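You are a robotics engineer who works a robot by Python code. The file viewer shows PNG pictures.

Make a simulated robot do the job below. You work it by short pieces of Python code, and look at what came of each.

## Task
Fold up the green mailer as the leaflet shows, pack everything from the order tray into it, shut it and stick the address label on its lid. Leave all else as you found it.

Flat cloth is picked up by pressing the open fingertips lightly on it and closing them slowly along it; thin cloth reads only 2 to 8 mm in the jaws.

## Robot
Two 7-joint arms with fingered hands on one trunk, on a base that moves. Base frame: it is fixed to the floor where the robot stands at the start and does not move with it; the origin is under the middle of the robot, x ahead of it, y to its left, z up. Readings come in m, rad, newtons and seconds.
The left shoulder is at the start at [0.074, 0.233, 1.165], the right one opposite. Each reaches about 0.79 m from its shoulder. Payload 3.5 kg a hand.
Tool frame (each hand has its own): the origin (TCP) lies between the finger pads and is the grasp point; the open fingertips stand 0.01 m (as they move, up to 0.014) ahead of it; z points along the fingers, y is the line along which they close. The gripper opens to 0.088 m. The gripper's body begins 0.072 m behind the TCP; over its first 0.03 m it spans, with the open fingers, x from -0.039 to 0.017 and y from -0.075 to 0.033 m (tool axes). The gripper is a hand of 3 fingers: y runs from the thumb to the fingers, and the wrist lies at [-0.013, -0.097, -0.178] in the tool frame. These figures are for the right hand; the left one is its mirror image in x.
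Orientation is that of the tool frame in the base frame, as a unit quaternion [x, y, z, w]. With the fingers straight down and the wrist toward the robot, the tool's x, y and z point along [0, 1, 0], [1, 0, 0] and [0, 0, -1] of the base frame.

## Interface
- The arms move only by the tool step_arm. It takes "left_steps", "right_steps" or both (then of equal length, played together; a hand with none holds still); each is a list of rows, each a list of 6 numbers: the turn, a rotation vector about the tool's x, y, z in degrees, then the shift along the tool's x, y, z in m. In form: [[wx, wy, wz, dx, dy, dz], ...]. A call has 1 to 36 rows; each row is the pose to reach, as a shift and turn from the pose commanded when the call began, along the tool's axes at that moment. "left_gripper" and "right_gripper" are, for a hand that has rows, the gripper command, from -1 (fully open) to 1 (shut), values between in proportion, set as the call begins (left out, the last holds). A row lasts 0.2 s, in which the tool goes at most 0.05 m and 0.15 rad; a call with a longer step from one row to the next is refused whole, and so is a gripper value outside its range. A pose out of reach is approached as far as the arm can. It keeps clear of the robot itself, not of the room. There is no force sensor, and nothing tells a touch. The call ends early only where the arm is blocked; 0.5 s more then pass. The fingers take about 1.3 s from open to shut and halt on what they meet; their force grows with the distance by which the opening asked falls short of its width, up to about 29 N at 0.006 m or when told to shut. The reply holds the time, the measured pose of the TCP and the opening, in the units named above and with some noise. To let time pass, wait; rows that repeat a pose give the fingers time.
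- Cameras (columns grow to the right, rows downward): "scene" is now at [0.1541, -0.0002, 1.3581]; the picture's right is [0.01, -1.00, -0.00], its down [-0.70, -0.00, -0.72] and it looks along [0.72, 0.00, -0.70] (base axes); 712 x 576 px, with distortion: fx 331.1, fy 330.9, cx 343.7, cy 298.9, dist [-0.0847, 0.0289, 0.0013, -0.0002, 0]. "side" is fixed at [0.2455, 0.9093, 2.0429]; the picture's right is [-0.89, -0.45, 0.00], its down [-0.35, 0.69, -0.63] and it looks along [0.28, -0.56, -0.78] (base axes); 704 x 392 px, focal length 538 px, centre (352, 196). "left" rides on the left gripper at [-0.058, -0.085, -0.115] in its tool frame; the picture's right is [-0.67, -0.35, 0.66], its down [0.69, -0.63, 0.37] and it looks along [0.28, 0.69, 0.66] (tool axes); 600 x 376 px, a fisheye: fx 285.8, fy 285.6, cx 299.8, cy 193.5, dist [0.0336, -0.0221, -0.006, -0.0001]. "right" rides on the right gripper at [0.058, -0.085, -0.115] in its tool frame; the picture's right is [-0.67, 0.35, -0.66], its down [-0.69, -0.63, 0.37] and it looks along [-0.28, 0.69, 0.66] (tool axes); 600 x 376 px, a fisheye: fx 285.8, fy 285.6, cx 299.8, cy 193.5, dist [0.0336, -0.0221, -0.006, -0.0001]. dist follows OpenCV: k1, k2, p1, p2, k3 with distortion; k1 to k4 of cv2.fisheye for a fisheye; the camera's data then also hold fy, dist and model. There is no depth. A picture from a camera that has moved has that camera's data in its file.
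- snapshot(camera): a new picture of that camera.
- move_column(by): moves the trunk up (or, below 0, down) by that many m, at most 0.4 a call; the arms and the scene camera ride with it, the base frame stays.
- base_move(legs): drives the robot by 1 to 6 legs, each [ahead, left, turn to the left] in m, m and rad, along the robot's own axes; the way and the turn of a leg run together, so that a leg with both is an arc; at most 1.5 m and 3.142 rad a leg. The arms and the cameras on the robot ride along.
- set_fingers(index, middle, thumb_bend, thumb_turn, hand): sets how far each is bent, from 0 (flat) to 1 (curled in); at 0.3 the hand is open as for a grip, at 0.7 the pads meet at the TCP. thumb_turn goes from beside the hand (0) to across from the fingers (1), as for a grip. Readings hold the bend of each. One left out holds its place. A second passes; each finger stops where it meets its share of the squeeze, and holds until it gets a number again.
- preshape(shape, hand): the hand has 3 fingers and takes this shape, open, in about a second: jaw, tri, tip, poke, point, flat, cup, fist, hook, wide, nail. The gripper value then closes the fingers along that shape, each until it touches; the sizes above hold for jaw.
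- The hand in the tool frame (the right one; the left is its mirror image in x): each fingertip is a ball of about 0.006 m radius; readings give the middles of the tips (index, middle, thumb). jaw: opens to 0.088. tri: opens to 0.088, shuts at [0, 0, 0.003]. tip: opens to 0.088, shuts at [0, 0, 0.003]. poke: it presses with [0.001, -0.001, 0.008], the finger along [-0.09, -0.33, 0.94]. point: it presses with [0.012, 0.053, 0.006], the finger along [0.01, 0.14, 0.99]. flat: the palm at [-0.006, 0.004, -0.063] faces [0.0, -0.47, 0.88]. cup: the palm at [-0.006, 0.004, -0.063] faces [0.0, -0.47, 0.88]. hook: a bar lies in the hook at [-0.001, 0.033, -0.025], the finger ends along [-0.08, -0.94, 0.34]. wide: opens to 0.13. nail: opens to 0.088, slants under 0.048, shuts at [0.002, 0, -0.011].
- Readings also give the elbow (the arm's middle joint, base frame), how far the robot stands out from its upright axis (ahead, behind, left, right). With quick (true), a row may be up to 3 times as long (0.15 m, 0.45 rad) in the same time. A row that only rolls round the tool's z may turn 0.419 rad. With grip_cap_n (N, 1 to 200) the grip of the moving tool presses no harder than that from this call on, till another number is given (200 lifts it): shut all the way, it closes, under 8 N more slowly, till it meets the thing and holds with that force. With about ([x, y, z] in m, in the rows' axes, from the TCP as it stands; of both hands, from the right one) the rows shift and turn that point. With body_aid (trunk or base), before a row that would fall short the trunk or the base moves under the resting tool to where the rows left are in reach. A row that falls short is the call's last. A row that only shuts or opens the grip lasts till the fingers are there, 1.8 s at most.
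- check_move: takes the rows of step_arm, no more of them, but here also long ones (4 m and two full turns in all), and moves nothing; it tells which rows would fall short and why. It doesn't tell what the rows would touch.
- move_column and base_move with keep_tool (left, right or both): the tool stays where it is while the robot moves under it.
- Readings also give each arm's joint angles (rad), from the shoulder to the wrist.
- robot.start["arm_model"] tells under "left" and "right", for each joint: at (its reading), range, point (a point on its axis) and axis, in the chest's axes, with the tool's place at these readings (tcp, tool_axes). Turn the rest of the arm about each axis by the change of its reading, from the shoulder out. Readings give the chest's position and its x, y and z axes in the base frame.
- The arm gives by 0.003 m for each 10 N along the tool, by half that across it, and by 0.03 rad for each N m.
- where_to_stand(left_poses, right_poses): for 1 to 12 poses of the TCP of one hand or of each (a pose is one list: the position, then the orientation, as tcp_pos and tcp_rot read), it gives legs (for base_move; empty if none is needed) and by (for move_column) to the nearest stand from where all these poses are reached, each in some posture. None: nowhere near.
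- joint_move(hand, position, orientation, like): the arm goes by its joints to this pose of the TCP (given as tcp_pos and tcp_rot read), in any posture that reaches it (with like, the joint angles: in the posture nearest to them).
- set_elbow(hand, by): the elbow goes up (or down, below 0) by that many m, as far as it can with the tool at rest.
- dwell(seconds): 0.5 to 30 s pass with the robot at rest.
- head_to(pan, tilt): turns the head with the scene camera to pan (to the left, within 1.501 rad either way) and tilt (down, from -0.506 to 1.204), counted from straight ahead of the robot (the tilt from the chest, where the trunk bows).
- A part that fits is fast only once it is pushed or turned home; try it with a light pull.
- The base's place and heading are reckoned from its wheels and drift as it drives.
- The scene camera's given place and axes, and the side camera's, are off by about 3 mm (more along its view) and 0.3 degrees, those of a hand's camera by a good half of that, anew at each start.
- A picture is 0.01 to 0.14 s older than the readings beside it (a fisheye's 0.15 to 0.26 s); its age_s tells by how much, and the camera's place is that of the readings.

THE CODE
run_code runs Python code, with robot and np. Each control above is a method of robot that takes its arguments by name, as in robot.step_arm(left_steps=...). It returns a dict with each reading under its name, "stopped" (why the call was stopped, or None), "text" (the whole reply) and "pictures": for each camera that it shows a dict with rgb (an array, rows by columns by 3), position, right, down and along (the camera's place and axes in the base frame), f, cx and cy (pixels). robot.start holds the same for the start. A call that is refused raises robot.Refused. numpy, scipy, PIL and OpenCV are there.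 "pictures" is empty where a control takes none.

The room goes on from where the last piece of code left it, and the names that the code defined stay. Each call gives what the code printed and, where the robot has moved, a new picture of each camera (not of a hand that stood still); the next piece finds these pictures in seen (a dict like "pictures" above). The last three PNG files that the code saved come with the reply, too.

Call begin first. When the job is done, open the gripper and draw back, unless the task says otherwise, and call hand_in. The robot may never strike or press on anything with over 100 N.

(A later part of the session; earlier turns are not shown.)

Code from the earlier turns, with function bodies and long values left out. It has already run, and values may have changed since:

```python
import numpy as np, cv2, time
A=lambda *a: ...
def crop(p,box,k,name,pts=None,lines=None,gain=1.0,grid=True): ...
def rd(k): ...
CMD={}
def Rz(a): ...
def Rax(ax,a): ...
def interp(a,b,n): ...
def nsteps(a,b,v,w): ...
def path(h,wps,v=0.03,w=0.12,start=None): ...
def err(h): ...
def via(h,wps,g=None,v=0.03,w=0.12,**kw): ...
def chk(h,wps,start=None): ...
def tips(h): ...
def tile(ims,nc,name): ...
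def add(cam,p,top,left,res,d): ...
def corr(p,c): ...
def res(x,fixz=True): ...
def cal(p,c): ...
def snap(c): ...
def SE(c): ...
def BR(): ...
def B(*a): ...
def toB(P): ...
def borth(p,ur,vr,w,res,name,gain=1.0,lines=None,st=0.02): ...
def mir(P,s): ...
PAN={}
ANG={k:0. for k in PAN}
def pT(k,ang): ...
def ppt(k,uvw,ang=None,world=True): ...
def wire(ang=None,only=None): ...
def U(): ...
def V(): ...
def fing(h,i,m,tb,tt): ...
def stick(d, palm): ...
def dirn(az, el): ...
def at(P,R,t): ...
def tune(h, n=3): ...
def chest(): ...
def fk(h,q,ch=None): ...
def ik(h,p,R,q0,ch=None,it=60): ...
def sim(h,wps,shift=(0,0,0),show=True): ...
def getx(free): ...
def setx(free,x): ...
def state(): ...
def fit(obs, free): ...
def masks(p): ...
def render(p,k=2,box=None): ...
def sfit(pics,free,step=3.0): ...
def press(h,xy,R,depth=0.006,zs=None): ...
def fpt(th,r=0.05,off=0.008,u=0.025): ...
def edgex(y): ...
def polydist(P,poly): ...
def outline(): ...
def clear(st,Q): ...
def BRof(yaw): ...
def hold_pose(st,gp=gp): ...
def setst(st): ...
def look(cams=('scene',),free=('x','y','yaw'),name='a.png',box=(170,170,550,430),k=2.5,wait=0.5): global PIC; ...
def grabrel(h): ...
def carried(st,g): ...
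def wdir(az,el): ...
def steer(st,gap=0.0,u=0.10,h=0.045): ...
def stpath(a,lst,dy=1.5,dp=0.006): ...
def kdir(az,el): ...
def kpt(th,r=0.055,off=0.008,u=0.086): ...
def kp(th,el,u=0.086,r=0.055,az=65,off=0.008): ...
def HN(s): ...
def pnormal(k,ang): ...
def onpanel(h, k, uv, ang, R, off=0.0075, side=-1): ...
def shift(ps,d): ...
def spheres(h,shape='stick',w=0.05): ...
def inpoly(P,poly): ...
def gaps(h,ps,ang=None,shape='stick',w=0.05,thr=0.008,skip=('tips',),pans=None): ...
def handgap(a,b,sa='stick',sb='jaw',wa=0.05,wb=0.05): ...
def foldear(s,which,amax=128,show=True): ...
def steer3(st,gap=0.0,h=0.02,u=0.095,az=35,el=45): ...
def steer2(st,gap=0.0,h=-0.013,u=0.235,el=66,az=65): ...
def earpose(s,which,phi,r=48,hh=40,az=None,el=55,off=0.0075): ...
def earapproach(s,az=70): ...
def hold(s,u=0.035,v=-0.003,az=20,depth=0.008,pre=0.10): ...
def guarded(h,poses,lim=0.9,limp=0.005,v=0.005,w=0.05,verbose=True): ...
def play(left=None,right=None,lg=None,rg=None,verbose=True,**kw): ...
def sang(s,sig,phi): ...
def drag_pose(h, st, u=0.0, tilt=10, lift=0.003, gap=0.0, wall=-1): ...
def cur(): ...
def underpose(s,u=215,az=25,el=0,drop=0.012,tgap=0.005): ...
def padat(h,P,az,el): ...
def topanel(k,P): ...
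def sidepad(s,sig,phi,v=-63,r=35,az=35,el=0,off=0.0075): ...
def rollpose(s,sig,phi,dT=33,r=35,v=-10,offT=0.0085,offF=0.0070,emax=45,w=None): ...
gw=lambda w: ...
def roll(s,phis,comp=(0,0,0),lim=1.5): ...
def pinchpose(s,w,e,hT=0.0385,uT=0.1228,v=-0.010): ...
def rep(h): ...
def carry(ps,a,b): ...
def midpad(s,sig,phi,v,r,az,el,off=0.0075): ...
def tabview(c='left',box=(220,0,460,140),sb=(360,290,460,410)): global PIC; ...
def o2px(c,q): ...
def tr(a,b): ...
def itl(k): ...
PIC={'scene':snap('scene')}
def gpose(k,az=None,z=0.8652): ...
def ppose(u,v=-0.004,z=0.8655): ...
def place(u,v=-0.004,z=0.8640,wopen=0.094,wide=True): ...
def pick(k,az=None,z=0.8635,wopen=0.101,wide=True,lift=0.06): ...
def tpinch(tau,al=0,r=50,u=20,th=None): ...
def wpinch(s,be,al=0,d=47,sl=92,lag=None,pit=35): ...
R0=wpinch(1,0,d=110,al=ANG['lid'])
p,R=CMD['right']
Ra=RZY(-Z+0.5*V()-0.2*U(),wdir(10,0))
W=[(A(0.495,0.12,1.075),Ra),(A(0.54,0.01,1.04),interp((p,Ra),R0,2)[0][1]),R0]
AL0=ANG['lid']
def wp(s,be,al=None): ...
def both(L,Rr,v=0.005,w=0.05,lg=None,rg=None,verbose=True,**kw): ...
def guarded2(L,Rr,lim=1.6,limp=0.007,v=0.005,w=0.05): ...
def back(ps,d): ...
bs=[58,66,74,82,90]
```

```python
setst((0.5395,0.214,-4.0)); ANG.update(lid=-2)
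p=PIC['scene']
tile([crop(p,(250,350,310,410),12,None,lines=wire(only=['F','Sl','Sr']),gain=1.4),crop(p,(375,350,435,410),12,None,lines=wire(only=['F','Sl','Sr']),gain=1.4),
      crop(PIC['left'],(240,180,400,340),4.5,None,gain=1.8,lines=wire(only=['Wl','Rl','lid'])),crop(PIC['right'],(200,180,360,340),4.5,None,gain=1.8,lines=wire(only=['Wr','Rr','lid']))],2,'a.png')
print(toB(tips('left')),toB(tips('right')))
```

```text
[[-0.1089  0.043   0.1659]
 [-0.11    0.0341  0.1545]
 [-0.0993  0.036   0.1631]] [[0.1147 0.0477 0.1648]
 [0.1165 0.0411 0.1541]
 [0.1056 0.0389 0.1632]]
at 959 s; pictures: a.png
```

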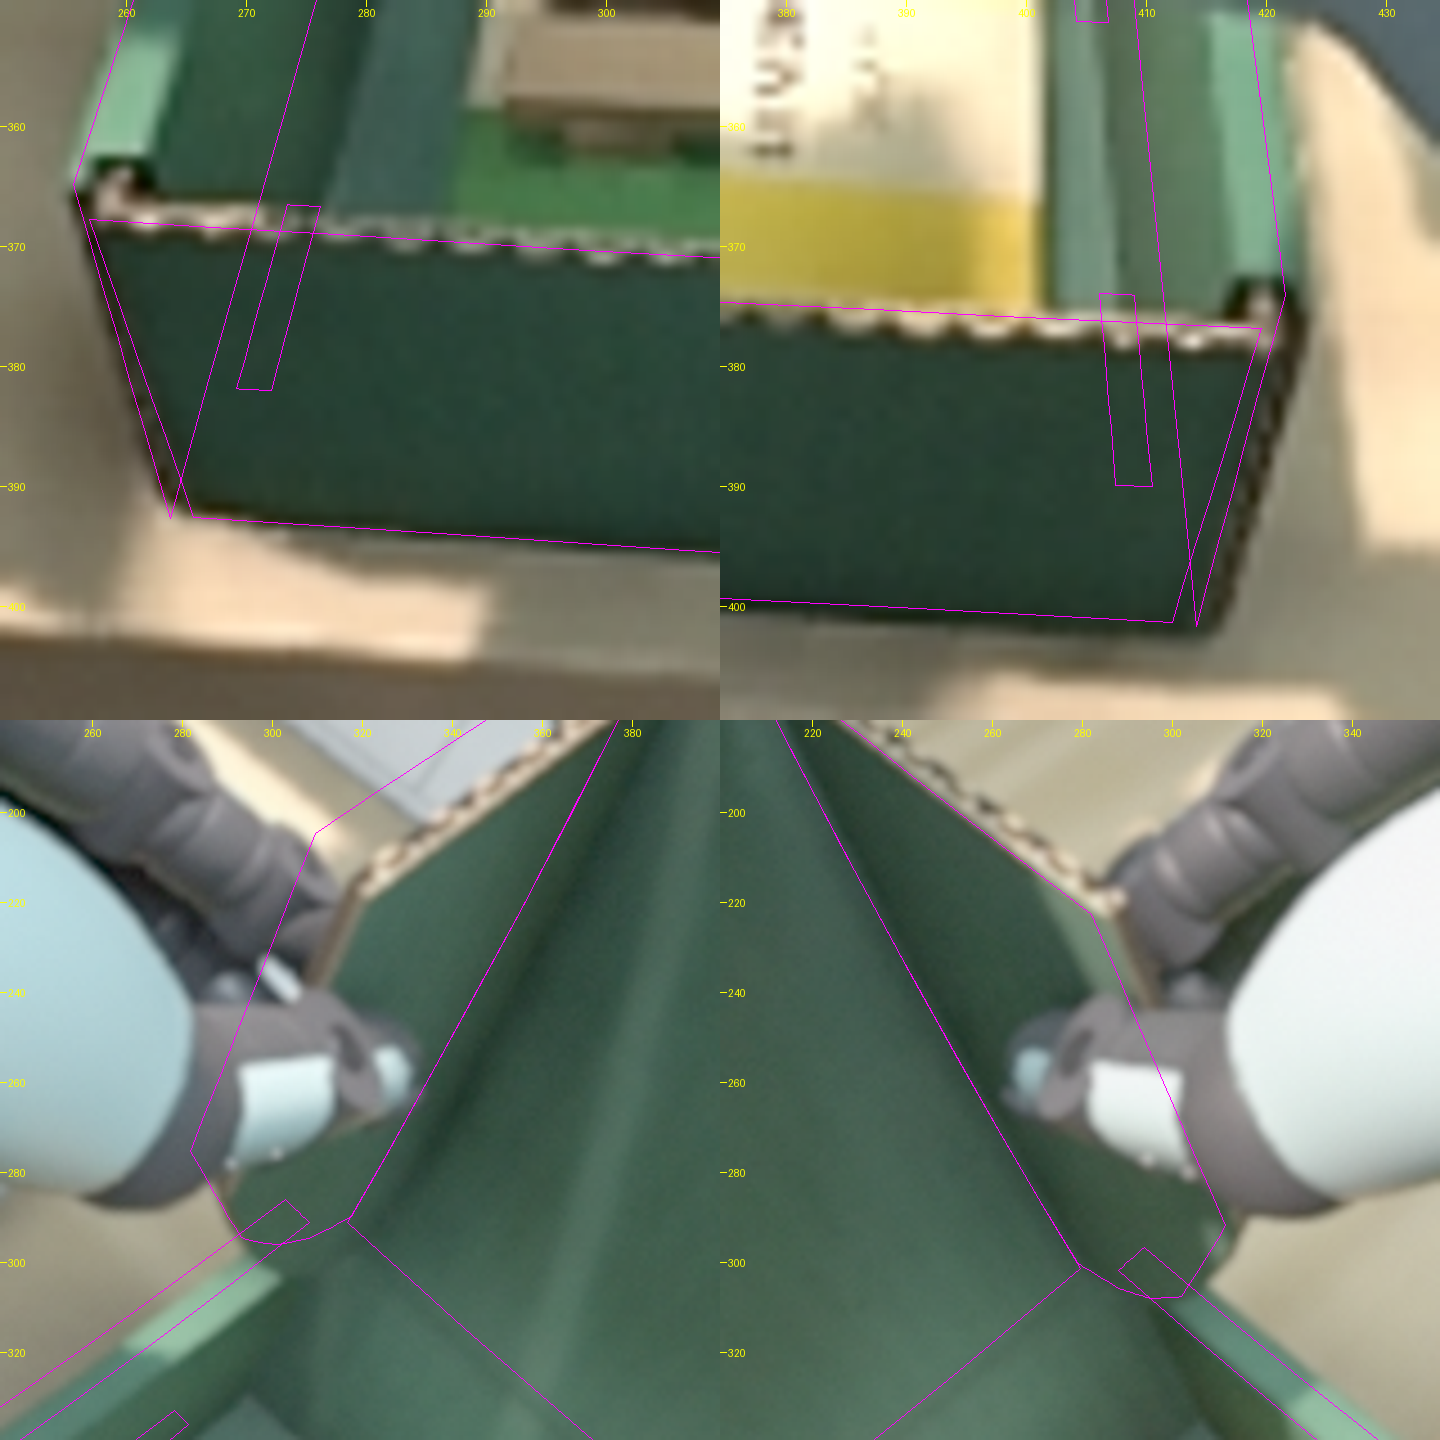

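```python
import inspect
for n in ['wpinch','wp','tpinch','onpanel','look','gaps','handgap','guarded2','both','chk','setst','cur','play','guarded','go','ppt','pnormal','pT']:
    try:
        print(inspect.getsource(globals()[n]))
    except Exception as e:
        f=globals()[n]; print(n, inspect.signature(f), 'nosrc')
print(ANG, cur())
```

```text
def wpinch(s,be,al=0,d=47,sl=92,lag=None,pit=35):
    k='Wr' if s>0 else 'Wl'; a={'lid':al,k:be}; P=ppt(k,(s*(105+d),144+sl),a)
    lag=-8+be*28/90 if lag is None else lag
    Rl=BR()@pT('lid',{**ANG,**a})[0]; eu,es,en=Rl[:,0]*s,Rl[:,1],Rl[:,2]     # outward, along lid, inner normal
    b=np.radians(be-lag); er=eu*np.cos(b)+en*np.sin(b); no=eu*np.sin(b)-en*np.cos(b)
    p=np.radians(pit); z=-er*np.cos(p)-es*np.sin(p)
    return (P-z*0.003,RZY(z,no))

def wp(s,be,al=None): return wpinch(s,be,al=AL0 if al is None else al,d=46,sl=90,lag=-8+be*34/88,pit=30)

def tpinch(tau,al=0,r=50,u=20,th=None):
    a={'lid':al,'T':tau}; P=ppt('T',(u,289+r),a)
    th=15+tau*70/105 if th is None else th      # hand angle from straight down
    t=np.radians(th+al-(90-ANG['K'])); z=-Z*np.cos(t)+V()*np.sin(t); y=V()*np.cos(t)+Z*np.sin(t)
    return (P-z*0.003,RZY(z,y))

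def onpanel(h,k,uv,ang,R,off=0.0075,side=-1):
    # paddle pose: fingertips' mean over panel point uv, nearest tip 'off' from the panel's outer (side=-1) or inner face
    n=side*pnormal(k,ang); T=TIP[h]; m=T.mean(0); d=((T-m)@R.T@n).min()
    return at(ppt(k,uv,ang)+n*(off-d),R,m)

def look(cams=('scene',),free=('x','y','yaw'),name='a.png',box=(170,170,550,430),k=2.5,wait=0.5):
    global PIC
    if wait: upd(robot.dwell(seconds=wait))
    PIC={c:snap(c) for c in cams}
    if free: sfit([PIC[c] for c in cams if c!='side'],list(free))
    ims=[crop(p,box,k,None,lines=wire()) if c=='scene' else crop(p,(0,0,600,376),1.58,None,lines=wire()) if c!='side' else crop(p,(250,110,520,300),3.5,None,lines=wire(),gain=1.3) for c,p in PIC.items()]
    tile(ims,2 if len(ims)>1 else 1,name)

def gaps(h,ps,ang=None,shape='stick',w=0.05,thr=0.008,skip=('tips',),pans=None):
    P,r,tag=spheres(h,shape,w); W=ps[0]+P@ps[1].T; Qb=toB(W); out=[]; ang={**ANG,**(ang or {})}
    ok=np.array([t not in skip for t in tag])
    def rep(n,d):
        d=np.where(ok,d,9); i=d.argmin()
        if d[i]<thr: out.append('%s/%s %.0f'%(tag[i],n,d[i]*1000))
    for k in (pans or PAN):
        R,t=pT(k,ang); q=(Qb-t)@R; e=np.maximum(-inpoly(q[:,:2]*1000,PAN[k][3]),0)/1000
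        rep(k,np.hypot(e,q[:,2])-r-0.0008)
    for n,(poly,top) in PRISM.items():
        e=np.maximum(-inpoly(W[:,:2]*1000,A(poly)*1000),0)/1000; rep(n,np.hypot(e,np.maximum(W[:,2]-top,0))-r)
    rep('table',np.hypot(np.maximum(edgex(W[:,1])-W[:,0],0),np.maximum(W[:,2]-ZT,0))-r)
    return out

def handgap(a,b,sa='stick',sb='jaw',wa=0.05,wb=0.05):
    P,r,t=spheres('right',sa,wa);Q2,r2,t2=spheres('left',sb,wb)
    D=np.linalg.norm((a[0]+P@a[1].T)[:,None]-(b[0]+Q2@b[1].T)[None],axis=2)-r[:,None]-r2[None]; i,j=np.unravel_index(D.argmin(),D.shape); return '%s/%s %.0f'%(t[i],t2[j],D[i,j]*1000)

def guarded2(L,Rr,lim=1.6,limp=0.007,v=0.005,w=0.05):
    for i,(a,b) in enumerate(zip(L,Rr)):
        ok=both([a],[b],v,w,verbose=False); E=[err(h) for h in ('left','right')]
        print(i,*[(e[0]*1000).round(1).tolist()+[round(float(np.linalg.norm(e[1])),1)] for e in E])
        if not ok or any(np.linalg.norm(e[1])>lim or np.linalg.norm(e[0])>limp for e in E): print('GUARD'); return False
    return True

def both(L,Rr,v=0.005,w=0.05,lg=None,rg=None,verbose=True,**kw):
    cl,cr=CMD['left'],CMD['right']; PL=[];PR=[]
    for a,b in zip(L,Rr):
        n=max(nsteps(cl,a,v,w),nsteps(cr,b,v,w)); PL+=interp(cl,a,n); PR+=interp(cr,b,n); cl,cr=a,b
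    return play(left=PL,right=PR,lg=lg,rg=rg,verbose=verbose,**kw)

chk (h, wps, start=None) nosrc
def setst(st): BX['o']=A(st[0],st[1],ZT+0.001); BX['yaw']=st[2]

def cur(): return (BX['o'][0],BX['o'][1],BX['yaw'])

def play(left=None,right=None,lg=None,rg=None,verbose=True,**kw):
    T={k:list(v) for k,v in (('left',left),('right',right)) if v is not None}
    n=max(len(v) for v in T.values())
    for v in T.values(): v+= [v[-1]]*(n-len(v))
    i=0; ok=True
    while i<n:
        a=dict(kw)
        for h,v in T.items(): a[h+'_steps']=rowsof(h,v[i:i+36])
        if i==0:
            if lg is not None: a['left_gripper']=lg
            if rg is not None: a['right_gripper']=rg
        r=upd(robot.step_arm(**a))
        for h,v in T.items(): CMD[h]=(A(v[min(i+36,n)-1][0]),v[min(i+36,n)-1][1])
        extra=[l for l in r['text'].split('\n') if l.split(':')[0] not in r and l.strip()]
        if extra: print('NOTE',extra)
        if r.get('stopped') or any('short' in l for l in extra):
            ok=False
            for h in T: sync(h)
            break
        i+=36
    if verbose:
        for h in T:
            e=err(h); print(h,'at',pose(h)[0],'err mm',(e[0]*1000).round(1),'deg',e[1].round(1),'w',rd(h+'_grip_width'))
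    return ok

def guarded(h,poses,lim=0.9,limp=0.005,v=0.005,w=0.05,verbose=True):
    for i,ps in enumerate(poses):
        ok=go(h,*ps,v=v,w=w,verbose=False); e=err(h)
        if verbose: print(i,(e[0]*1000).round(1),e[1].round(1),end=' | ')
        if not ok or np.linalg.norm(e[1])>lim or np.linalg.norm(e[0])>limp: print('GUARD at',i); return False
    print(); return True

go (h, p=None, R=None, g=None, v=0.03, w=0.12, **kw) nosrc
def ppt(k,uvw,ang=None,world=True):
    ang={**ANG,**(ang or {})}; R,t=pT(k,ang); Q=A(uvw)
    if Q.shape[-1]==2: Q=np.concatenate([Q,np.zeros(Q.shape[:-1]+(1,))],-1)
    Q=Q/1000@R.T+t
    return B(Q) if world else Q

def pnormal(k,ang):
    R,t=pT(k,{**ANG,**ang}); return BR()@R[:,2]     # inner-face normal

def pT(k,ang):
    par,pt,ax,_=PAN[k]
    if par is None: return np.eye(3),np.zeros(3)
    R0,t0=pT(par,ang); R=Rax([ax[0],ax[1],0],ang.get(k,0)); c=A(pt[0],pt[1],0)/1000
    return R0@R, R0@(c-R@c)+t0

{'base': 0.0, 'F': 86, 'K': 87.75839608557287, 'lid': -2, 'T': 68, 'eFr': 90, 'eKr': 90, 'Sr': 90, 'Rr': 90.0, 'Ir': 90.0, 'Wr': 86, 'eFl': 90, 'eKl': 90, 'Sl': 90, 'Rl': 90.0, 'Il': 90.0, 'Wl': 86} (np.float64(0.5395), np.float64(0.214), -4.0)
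at 959 s; pictures: none, as the robot has not moved
```

```python
look(cams=('scene','side','left','right'),free=None,box=(170,140,550,420),k=2.4)
for h in ('left','right'): print(h,(toB(tips(h))*1000).round(0), err(h), rd(h+'_grip_width'))
print(PAN)
```

```text
left [[-109.   43.  166.]
 [-110.   34.  155.]
 [ -99.   36.  163.]] (array([-0.0005,  0.0044,  0.0006]), array([-0.0269, -0.1588,  0.2726])) 0.0001
right [[115.  48. 165.]
 [117.  41. 154.]
 [106.  39. 163.]] (array([-0.0007, -0.0014,  0.0011]), array([-0.3067, -0.2229, -0.6331])) 0.0
{'base': (None, None, None, [(-116, -74.5), (116, -74.5), (116, 74.5), (-116, 74.5)]), 'F': ('base', (0, -74.5), (-1, 0), [(-113, -74.5), (-113, -144), (-10, -144), (-7, -136), (0, -133), (7, -136), (10, -144), (113, -144), (113, -74.5)]), 'K': ('base', (0, 74.5), (1, 0), [(-113, 74.5), (-113, 144), (113, 144), (113, 74.5)]), 'lid': ('K', (0, 144), (1, 0), [(-105, 144), (-105, 289), (105, 289), (105, 144)]), 'T': ('lid', (0, 289), (1, 0), [(-100, 289), (-100, 330), (-94, 346), (-78, 352.5), (78, 352.5), (94, 346), (100, 330), (100, 289)]), 'eFr': ('F', (113, 0), (0, -1), [(113, -77.5), (179, -78), (183, -82), (183, -126), (159, -138), (113, -141)]), 'eKr': ('K', (113, 0), (0, -1), [(113, 77.5), (179, 78), (183, 82), (183, 126), (159, 138), (113, 141)]), 'Sr': ('base', (116, 0), (0, -1), [(116, -75), (186, -75), (186, 75), (116, 75)]), 'Rr': ('Sr', (186, 0), (0, -1), [(186, -71), (192.5, -71), (192.5, 71), (186, 71)]), 'Ir': ('Rr', (192.5, 0), (0, -1), [(192.5, -71), (259.3, -68.3), (259.3, -52), (262.3, -51), (262.3, -27), (259.3, -26), (259.3, 26), (262.3, 27), (262.3, 51), (259.3, 52), (259.3, 68.3), (192.5, 71)]), 'Wr': ('lid', (105, 0), (0, -1), [(105, 146), (118, 149), (130, 157), (142, 169), (165, 208), (165, 261), (105,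 282)]), 'eFl': ('F', (-113, 0), (0, 1), [(-113, -77.5), (-179, -78), (-183, -82), (-183, -126), (-159, -138), (-113, -141)]), 'eKl': ('K', (-113, 0), (0, 1), [(-113, 77.5), (-179, 78), (-183, 82), (-183, 126), (-159, 138), (-113, 141)]), 'Sl': ('base', (-116, 0), (0, 1), [(-116, -75), (-186, -75), (-186, 75), (-116, 75)]), 'Rl': ('Sl', (-186, 0), (0, 1), [(-186, -71), (-192.5, -71), (-192.5, 71), (-186, 71)]), 'Il': ('Rl', (-192.5, 0), (0, 1), [(-192.5, -71), (-259.3, -68.3), (-259.3, -52), (-262.3, -51), (-262.3, -27), (-259.3, -26), (-259.3, 26), (-262.3, 27), (-262.3, 51), (-259.3, 52), (-259.3, 68.3), (-192.5, 71)]), 'Wl': ('lid', (-105, 0), (0, 1), [(-105, 146), (-118, 149), (-130, 157), (-142, 169), (-165, 208), (-165, 261), (-105, 282)])}
at 959 s; pictures: scene, side, a.png
```

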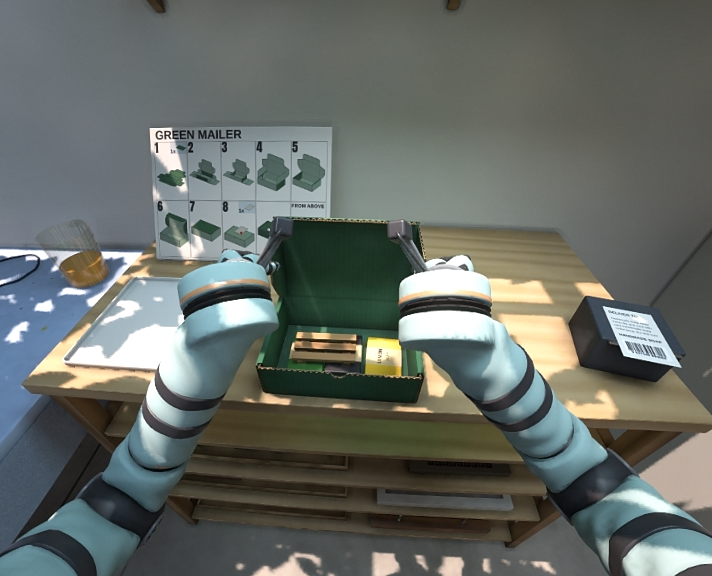

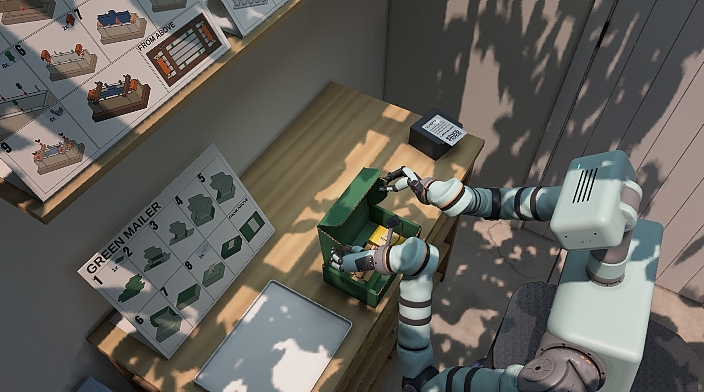

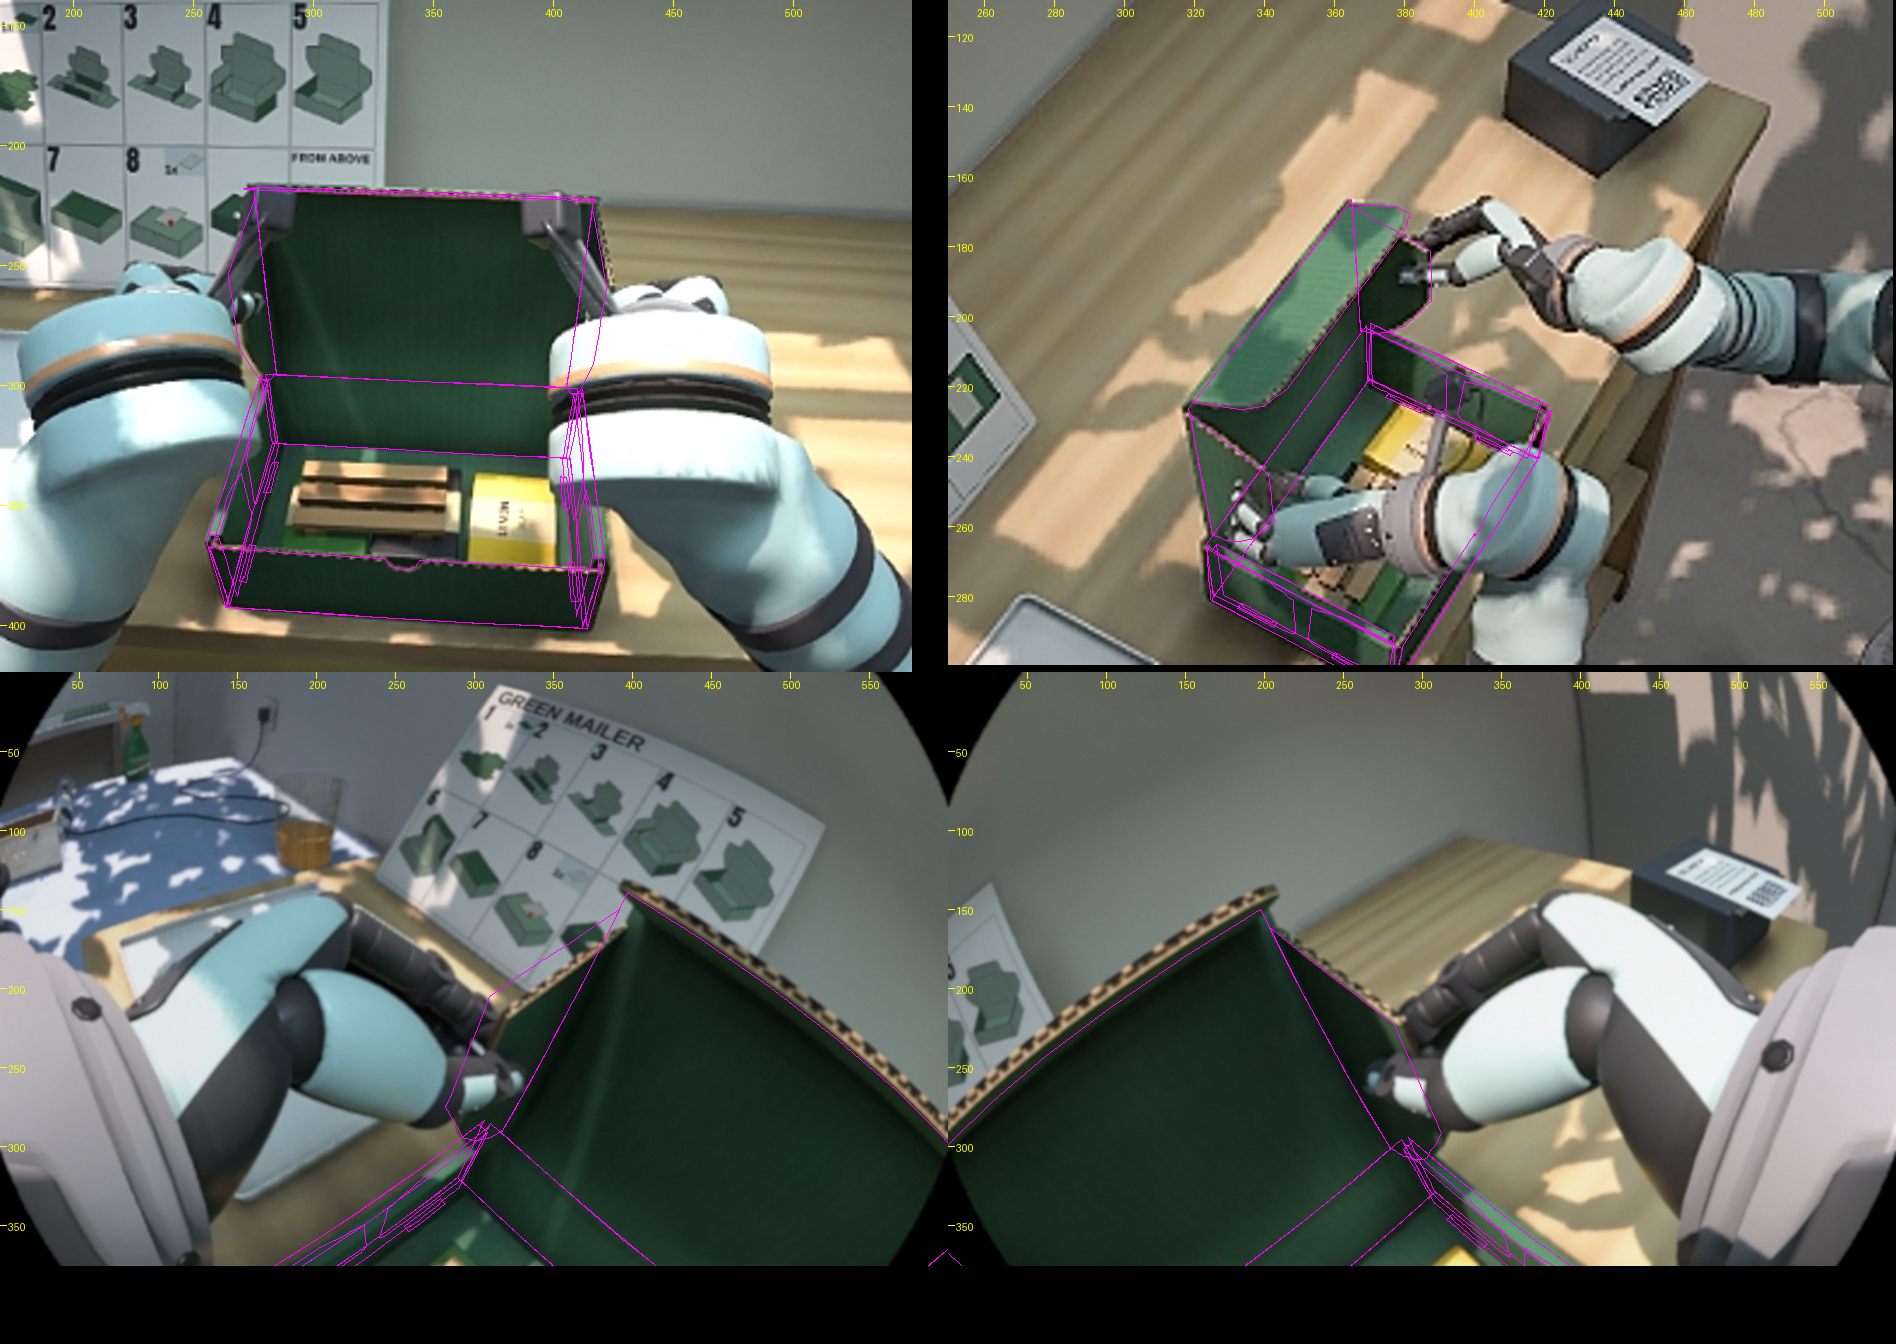

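```python
setst((0.539,0.2115,-4.0))
G0={h:(CMD[h][0].copy(),CMD[h][1].copy()) for h in ('left','right')}
HG=ppt('lid',(0,144)); UX=U().copy()
def lidp(h,al,dpit=None,du=0):
    dpit=max(0,al-10)*12/32 if dpit is None else dpit
    p,R=G0[h]; pin=p+R[:,2]*0.003
    R2=Rax(UX,al-dpit)@R
    return (HG+Rax(UX,al)@(pin-HG)-R2[:,2]*0.003+UX*du,R2)
als=[6,12,18,24,30,36,42,46]
for h in ('left','right'):
    print(h,chk(h,[lidp(h,a) for a in als]))
for a in als:
    ang={'lid':a-2,'Wr':88,'Wl':88}
    print(a,[gaps(h,lidp(h,a),ang,'jaw',0.002,0.02,skip=(),pans=['F','Sr','Sl','Rr','Rl','Ir','Il','T','lid']) for h in ('left','right')],handgap(lidp('right',a),lidp('left',a),'jaw','jaw',0.002,0.002), (toB(lidp('right',a)[0])*1000).round(0))
```

```text
left every row is in reach
left fingertips at the last pose, as now bent (base frame): [[0.533, 0.322, 0.963], [0.533, 0.323, 0.949], [0.528, 0.312, 0.956]]
right every row is in reach
right fingertips at the last pose, as now bent (base frame): [[0.522, 0.103, 0.965], [0.522, 0.101, 0.952], [0.516, 0.112, 0.959]]
6 [[], []] cam/cam 65 [108.  31. 158.]
12 [[], []] cam/cam 65 [108.  22. 153.]
18 [[], []] cam/cam 65 [108.  14. 147.]
24 [[], []] cam/cam 65 [108.   6. 140.]
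30 [[], []] cam/cam 65 [108.  -1. 132.]
36 [[], []] cam/cam 65 [108.  -7. 124.]
42 [[], []] cam/cam 65 [108. -12. 115.]
46 [[], []] cam/cam 65 [108. -15. 109.]
at 959 s; pictures: scene, side
```

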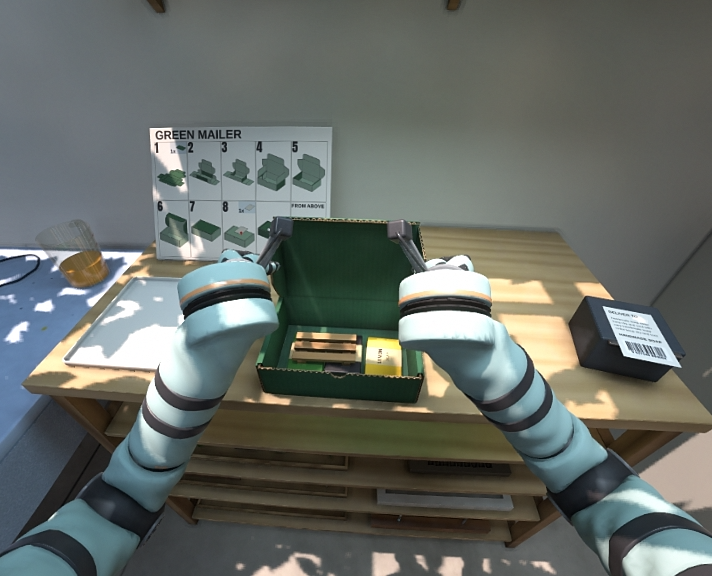

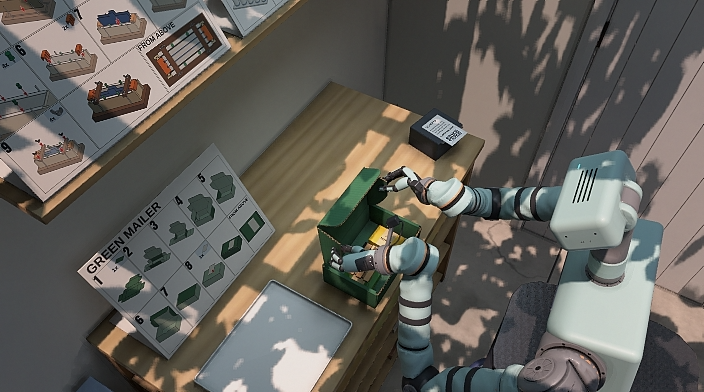

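```python
DU={'left':0.001,'right':-0.002}
als=[3,6,10,14]
guarded2([lidp('left',a,du=DU['left']) for a in als],[lidp('right',a,du=DU['right']) for a in als],lim=2.0,limp=0.008,v=0.004,w=0.03)
ANG.update(lid=12,Wr=88,Wl=88)
look(cams=('scene','side','left','right'),free=None,box=(170,140,550,420),k=2.4)
for h in ('left','right'): print(h,(toB(tips(h))*1000).round(0), err(h), rd(h+'_grip_width'))
```

```text
0 [-2.0, 4.5, 1.1, 0.5] [-0.1, -2.8, 0.3, 0.5]
1 [-0.9, 5.9, 0.6, 0.4] [-1.0, -3.5, 0.2, 0.8]
2 [-0.7, 3.5, 1.4, 0.3] [0.4, -3.2, 1.3, 0.9]
3 [0.9, 4.1, 1.0, 0.3] [0.2, -0.9, 0.9, 0.5]
left [[-110.   23.  155.]
 [-111.   18.  140.]
 [-100.   16.  151.]] (array([0.0009, 0.0041, 0.001 ]), array([0.0288, 0.0552, 0.2012])) 0.0001
right [[109.  27. 155.]
 [111.  23. 143.]
 [100.  18. 151.]] (array([ 0.0002, -0.0009,  0.0009]), array([ 0.1107, -0.2533, -0.4385])) 0.0
at 963 s; pictures: scene, right, left, side, a.png
```

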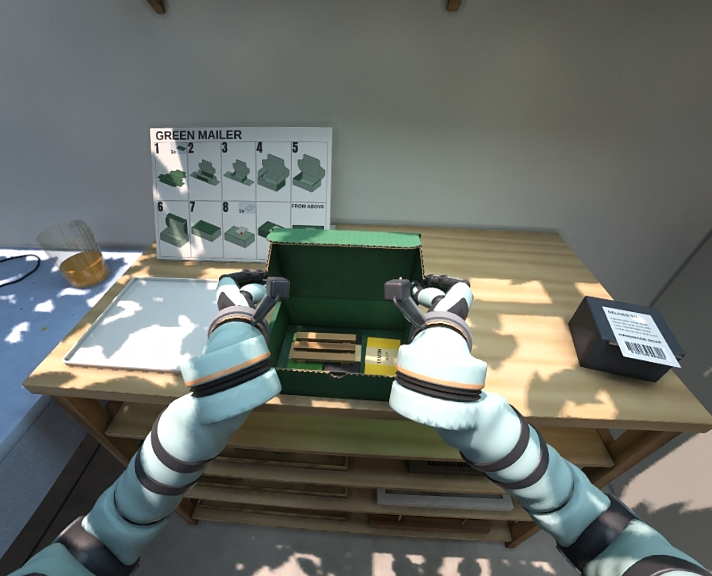

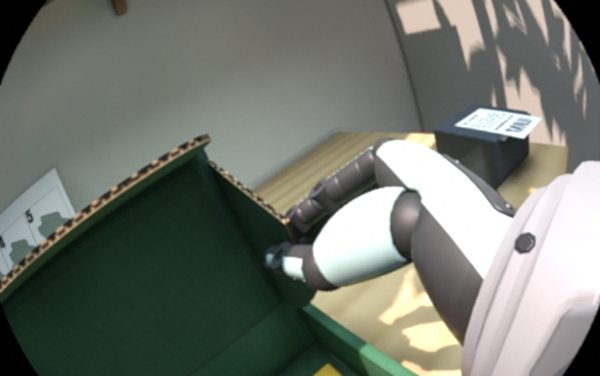

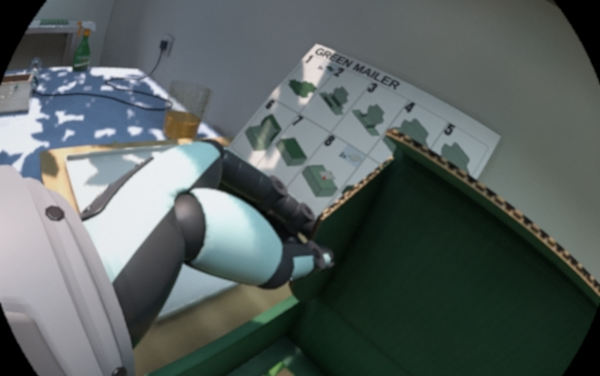

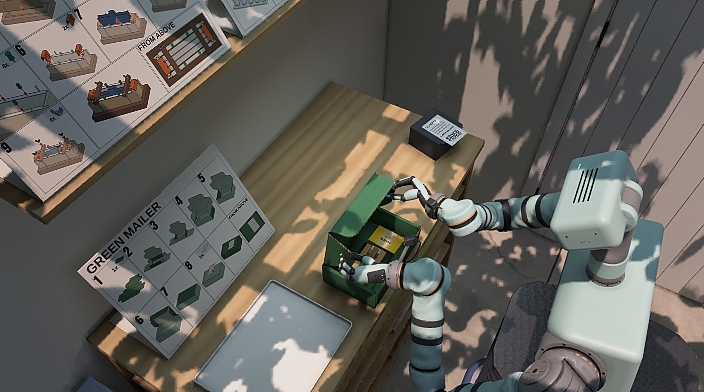

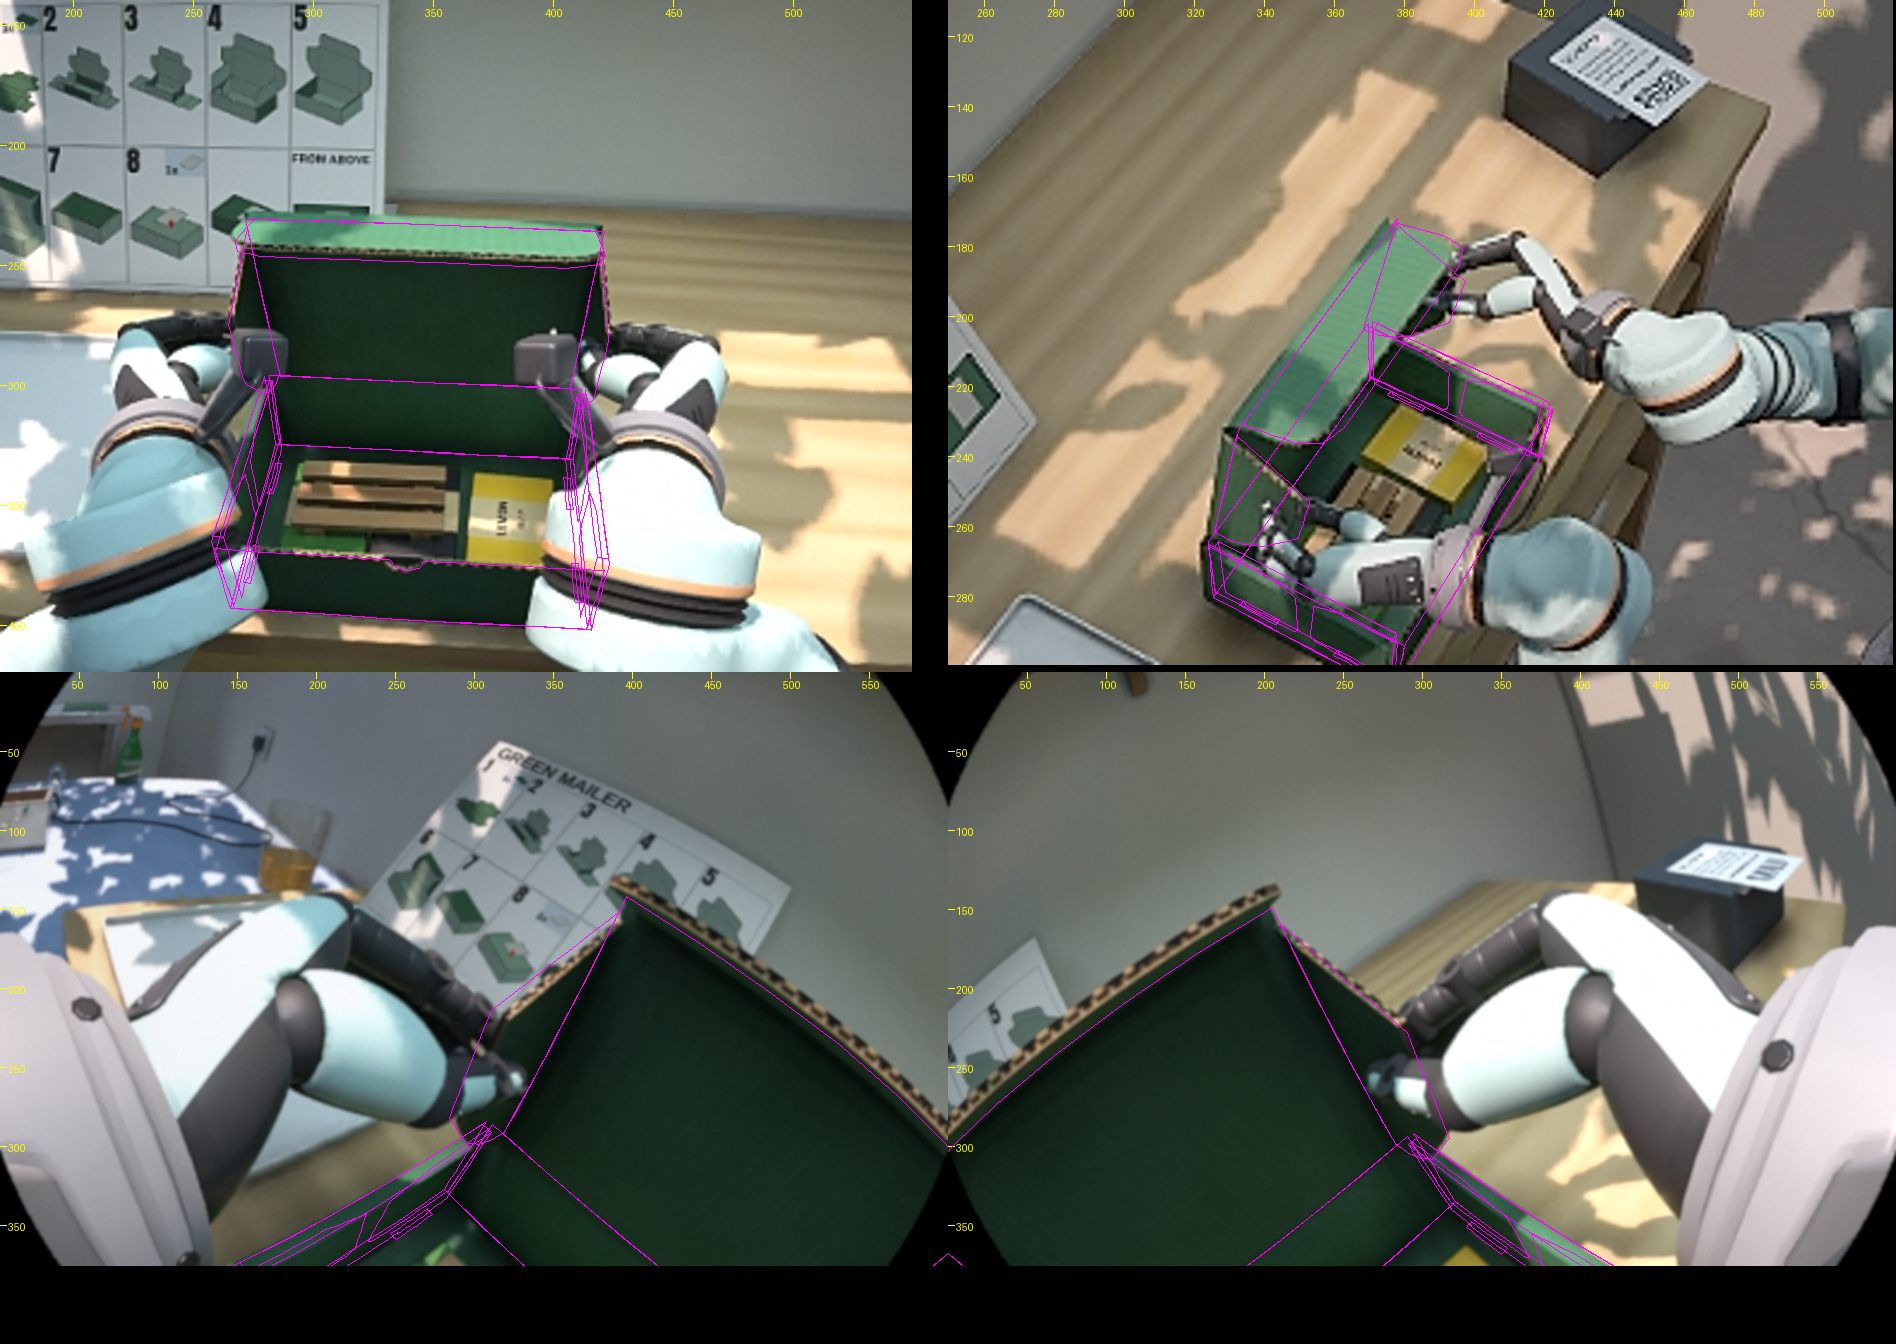

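```python
als=[18,22,26,30]
guarded2([lidp('left',a,du=DU['left']) for a in als],[lidp('right',a,du=DU['right']) for a in als],lim=2.0,limp=0.008,v=0.004,w=0.03)
ANG.update(lid=27,Wr=89,Wl=89)
look(cams=('scene','side','left','right'),free=None,box=(170,140,550,420),k=2.4)
for h in ('left','right'): print(h,(toB(tips(h))*1000).round(0), err(h), rd(h+'_grip_width'))
```

```text
0 [-0.9, 4.4, 1.5, 0.4] [1.1, -2.7, 1.6, 0.6]
1 [-2.6, 2.9, 1.1, 0.3] [-0.6, -1.2, 1.1, 0.7]
2 [1.1, 3.4, 1.4, 0.5] [0.3, -0.9, 3.4, 0.7]
3 [-1.4, 4.1, 1.3, 0.3] [-0.4, -1.0, 3.3, 0.8]
left [[-110.   -0.  137.]
 [-112.   -2.  122.]
 [-100.   -5.  130.]] (array([-0.0014,  0.0041,  0.0013]), array([-0.2633, -0.0344,  0.2185])) 0.0001
right [[108.   5. 140.]
 [112.   4. 127.]
 [101.  -3. 133.]] (array([-0.0005, -0.001 ,  0.0033]), array([ 0.1339, -0.4885, -0.7318])) 0.0
at 967 s; pictures: scene, right, left, side, a.png
```

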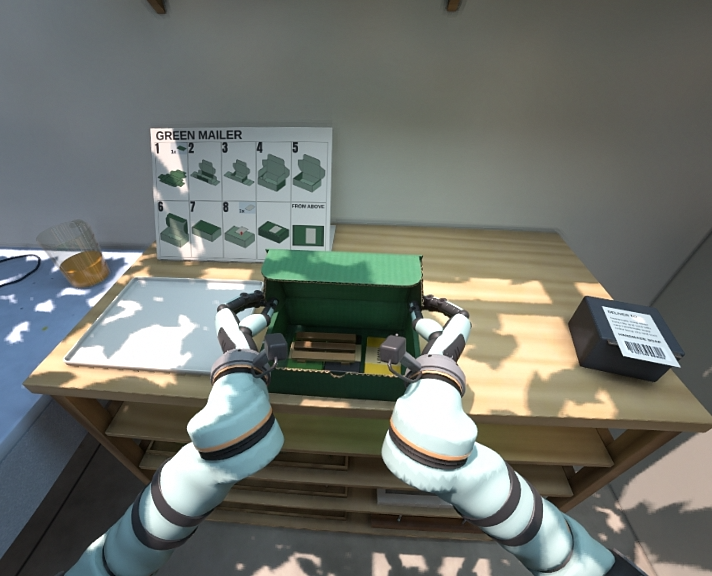

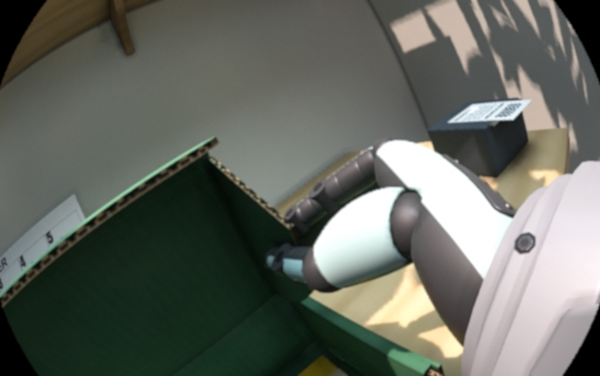

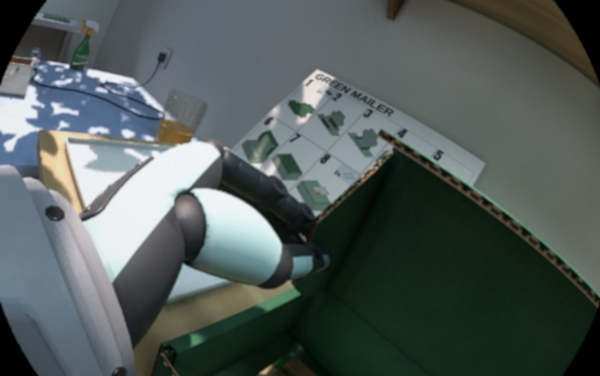

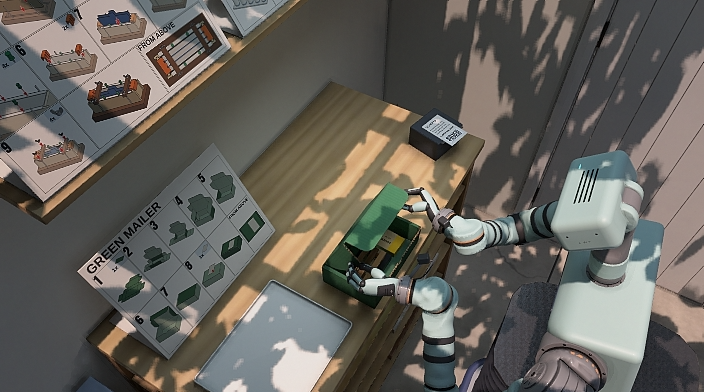

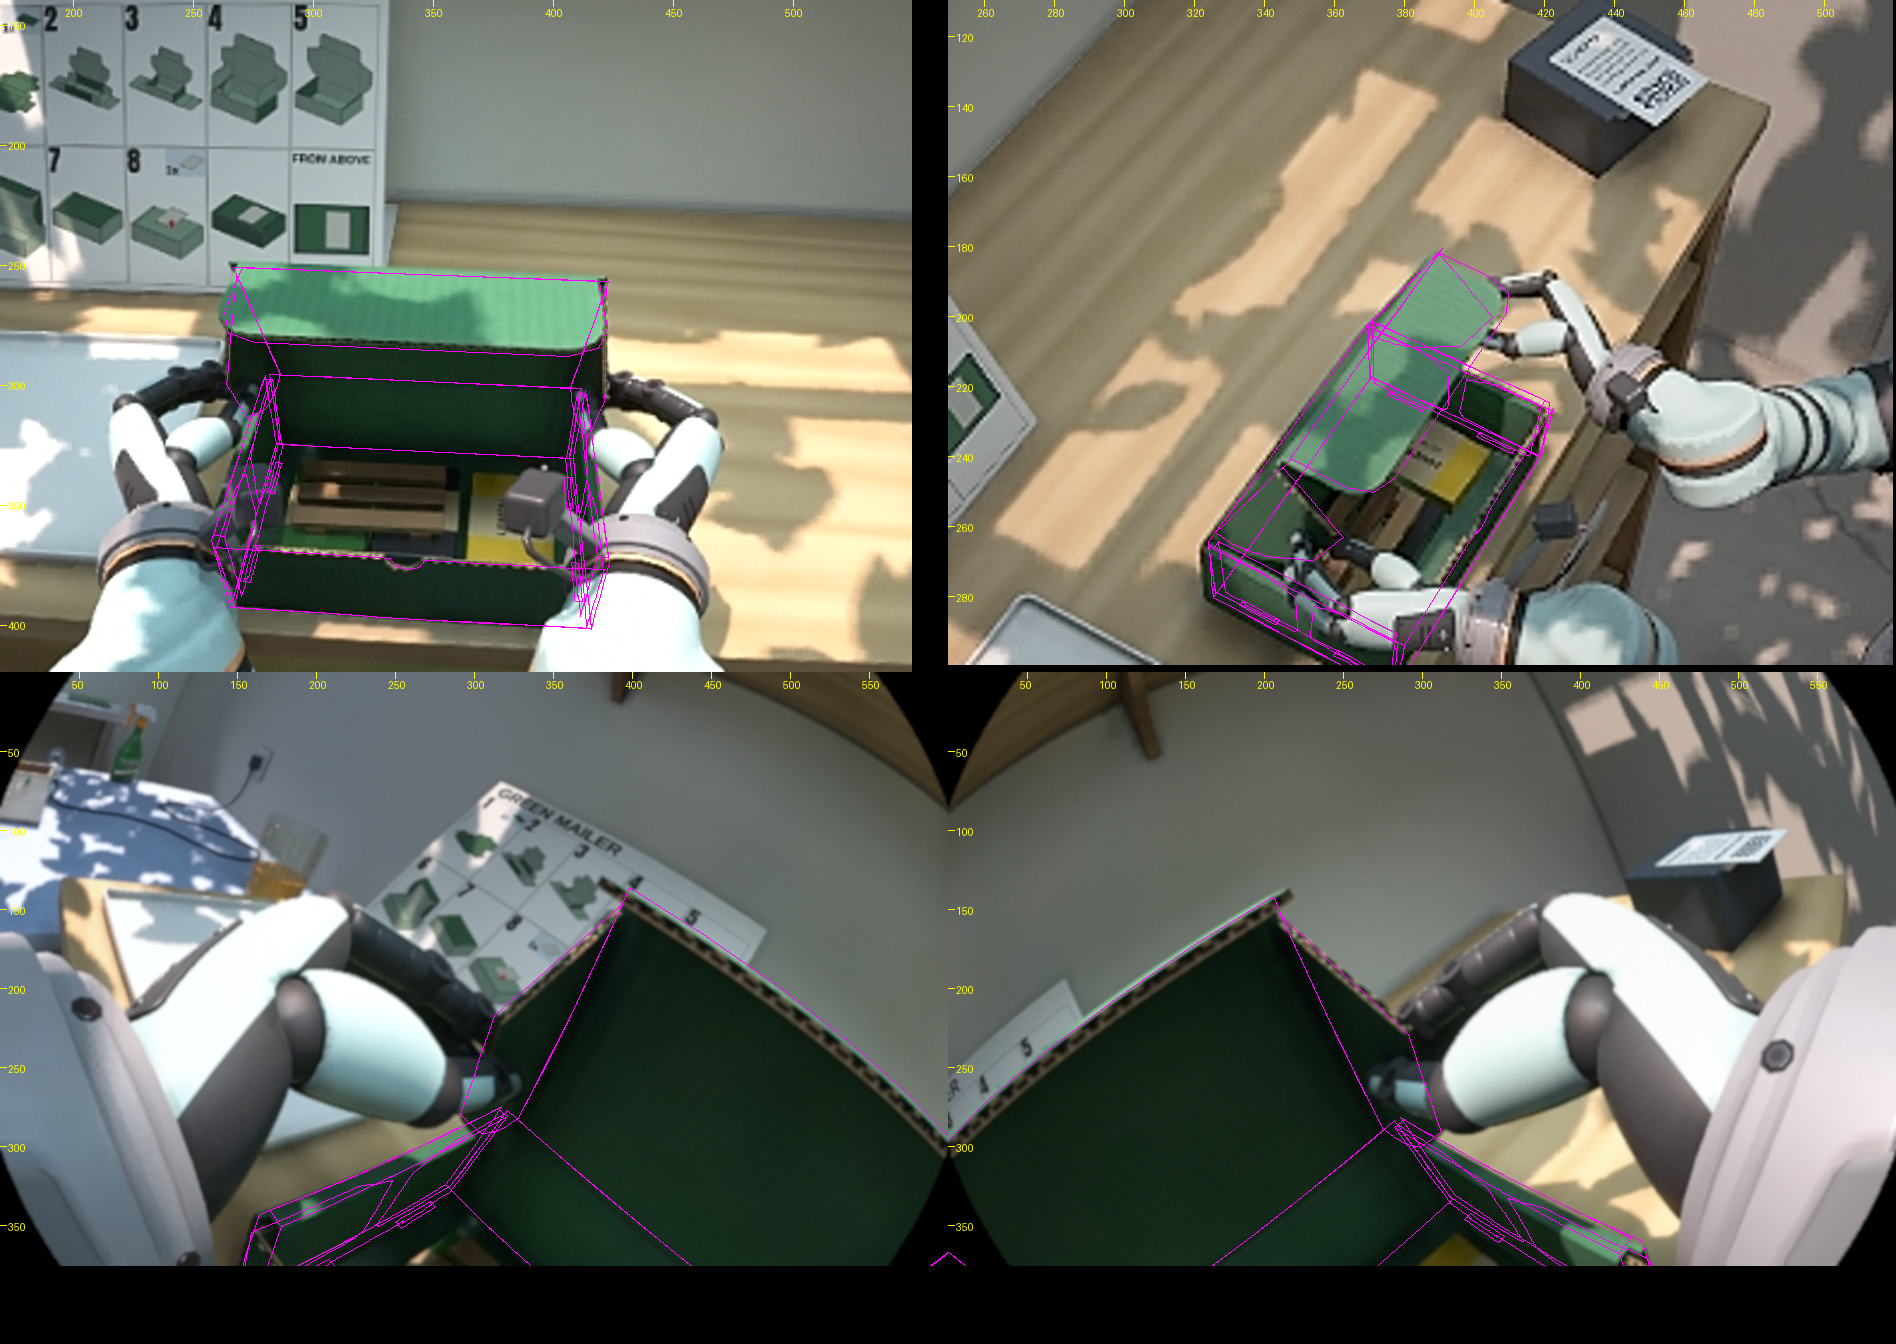

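```python
als=[34,38,42,46]
guarded2([lidp('left',a,du=DU['left']) for a in als],[lidp('right',a,du=DU['right']) for a in als],lim=2.0,limp=0.008,v=0.004,w=0.03)
ANG.update(lid=43,Wr=89,Wl=89)
look(cams=('scene','side','left','right'),free=None,box=(170,140,550,420),k=2.4)
for h in ('left','right'): print(h,(toB(tips(h))*1000).round(0), err(h), rd(h+'_grip_width'),rd(h+'_elbow') if h+'_elbow' in last else '')
```

```text
0 [-1.2, 3.0, 0.6, 0.6] [-1.9, -1.5, 1.8, 0.5]
1 [-1.3, 3.2, 2.2, 0.5] [-0.7, -2.1, 3.4, 0.7]
2 [-0.6, 4.4, 1.8, 0.6] [-0.9, 0.5, 2.8, 0.8]
3 [-1.9, 4.2, 2.1, 0.7] [-1.7, -0.7, 3.5, 0.8]
Traceback (most recent call last):
  File "code139", line 6, in <module>
    for h in ('left','right'): print(h,(toB(tips(h))*1000).round(0), err(h), rd(h+'_grip_width'),rd(h+'_elbow') if h+'_elbow' in last else '')
                                                                                                                                 ^^^^
NameError: name 'last' is not defined
at 971 s; pictures: scene, right, left, side, a.png
```

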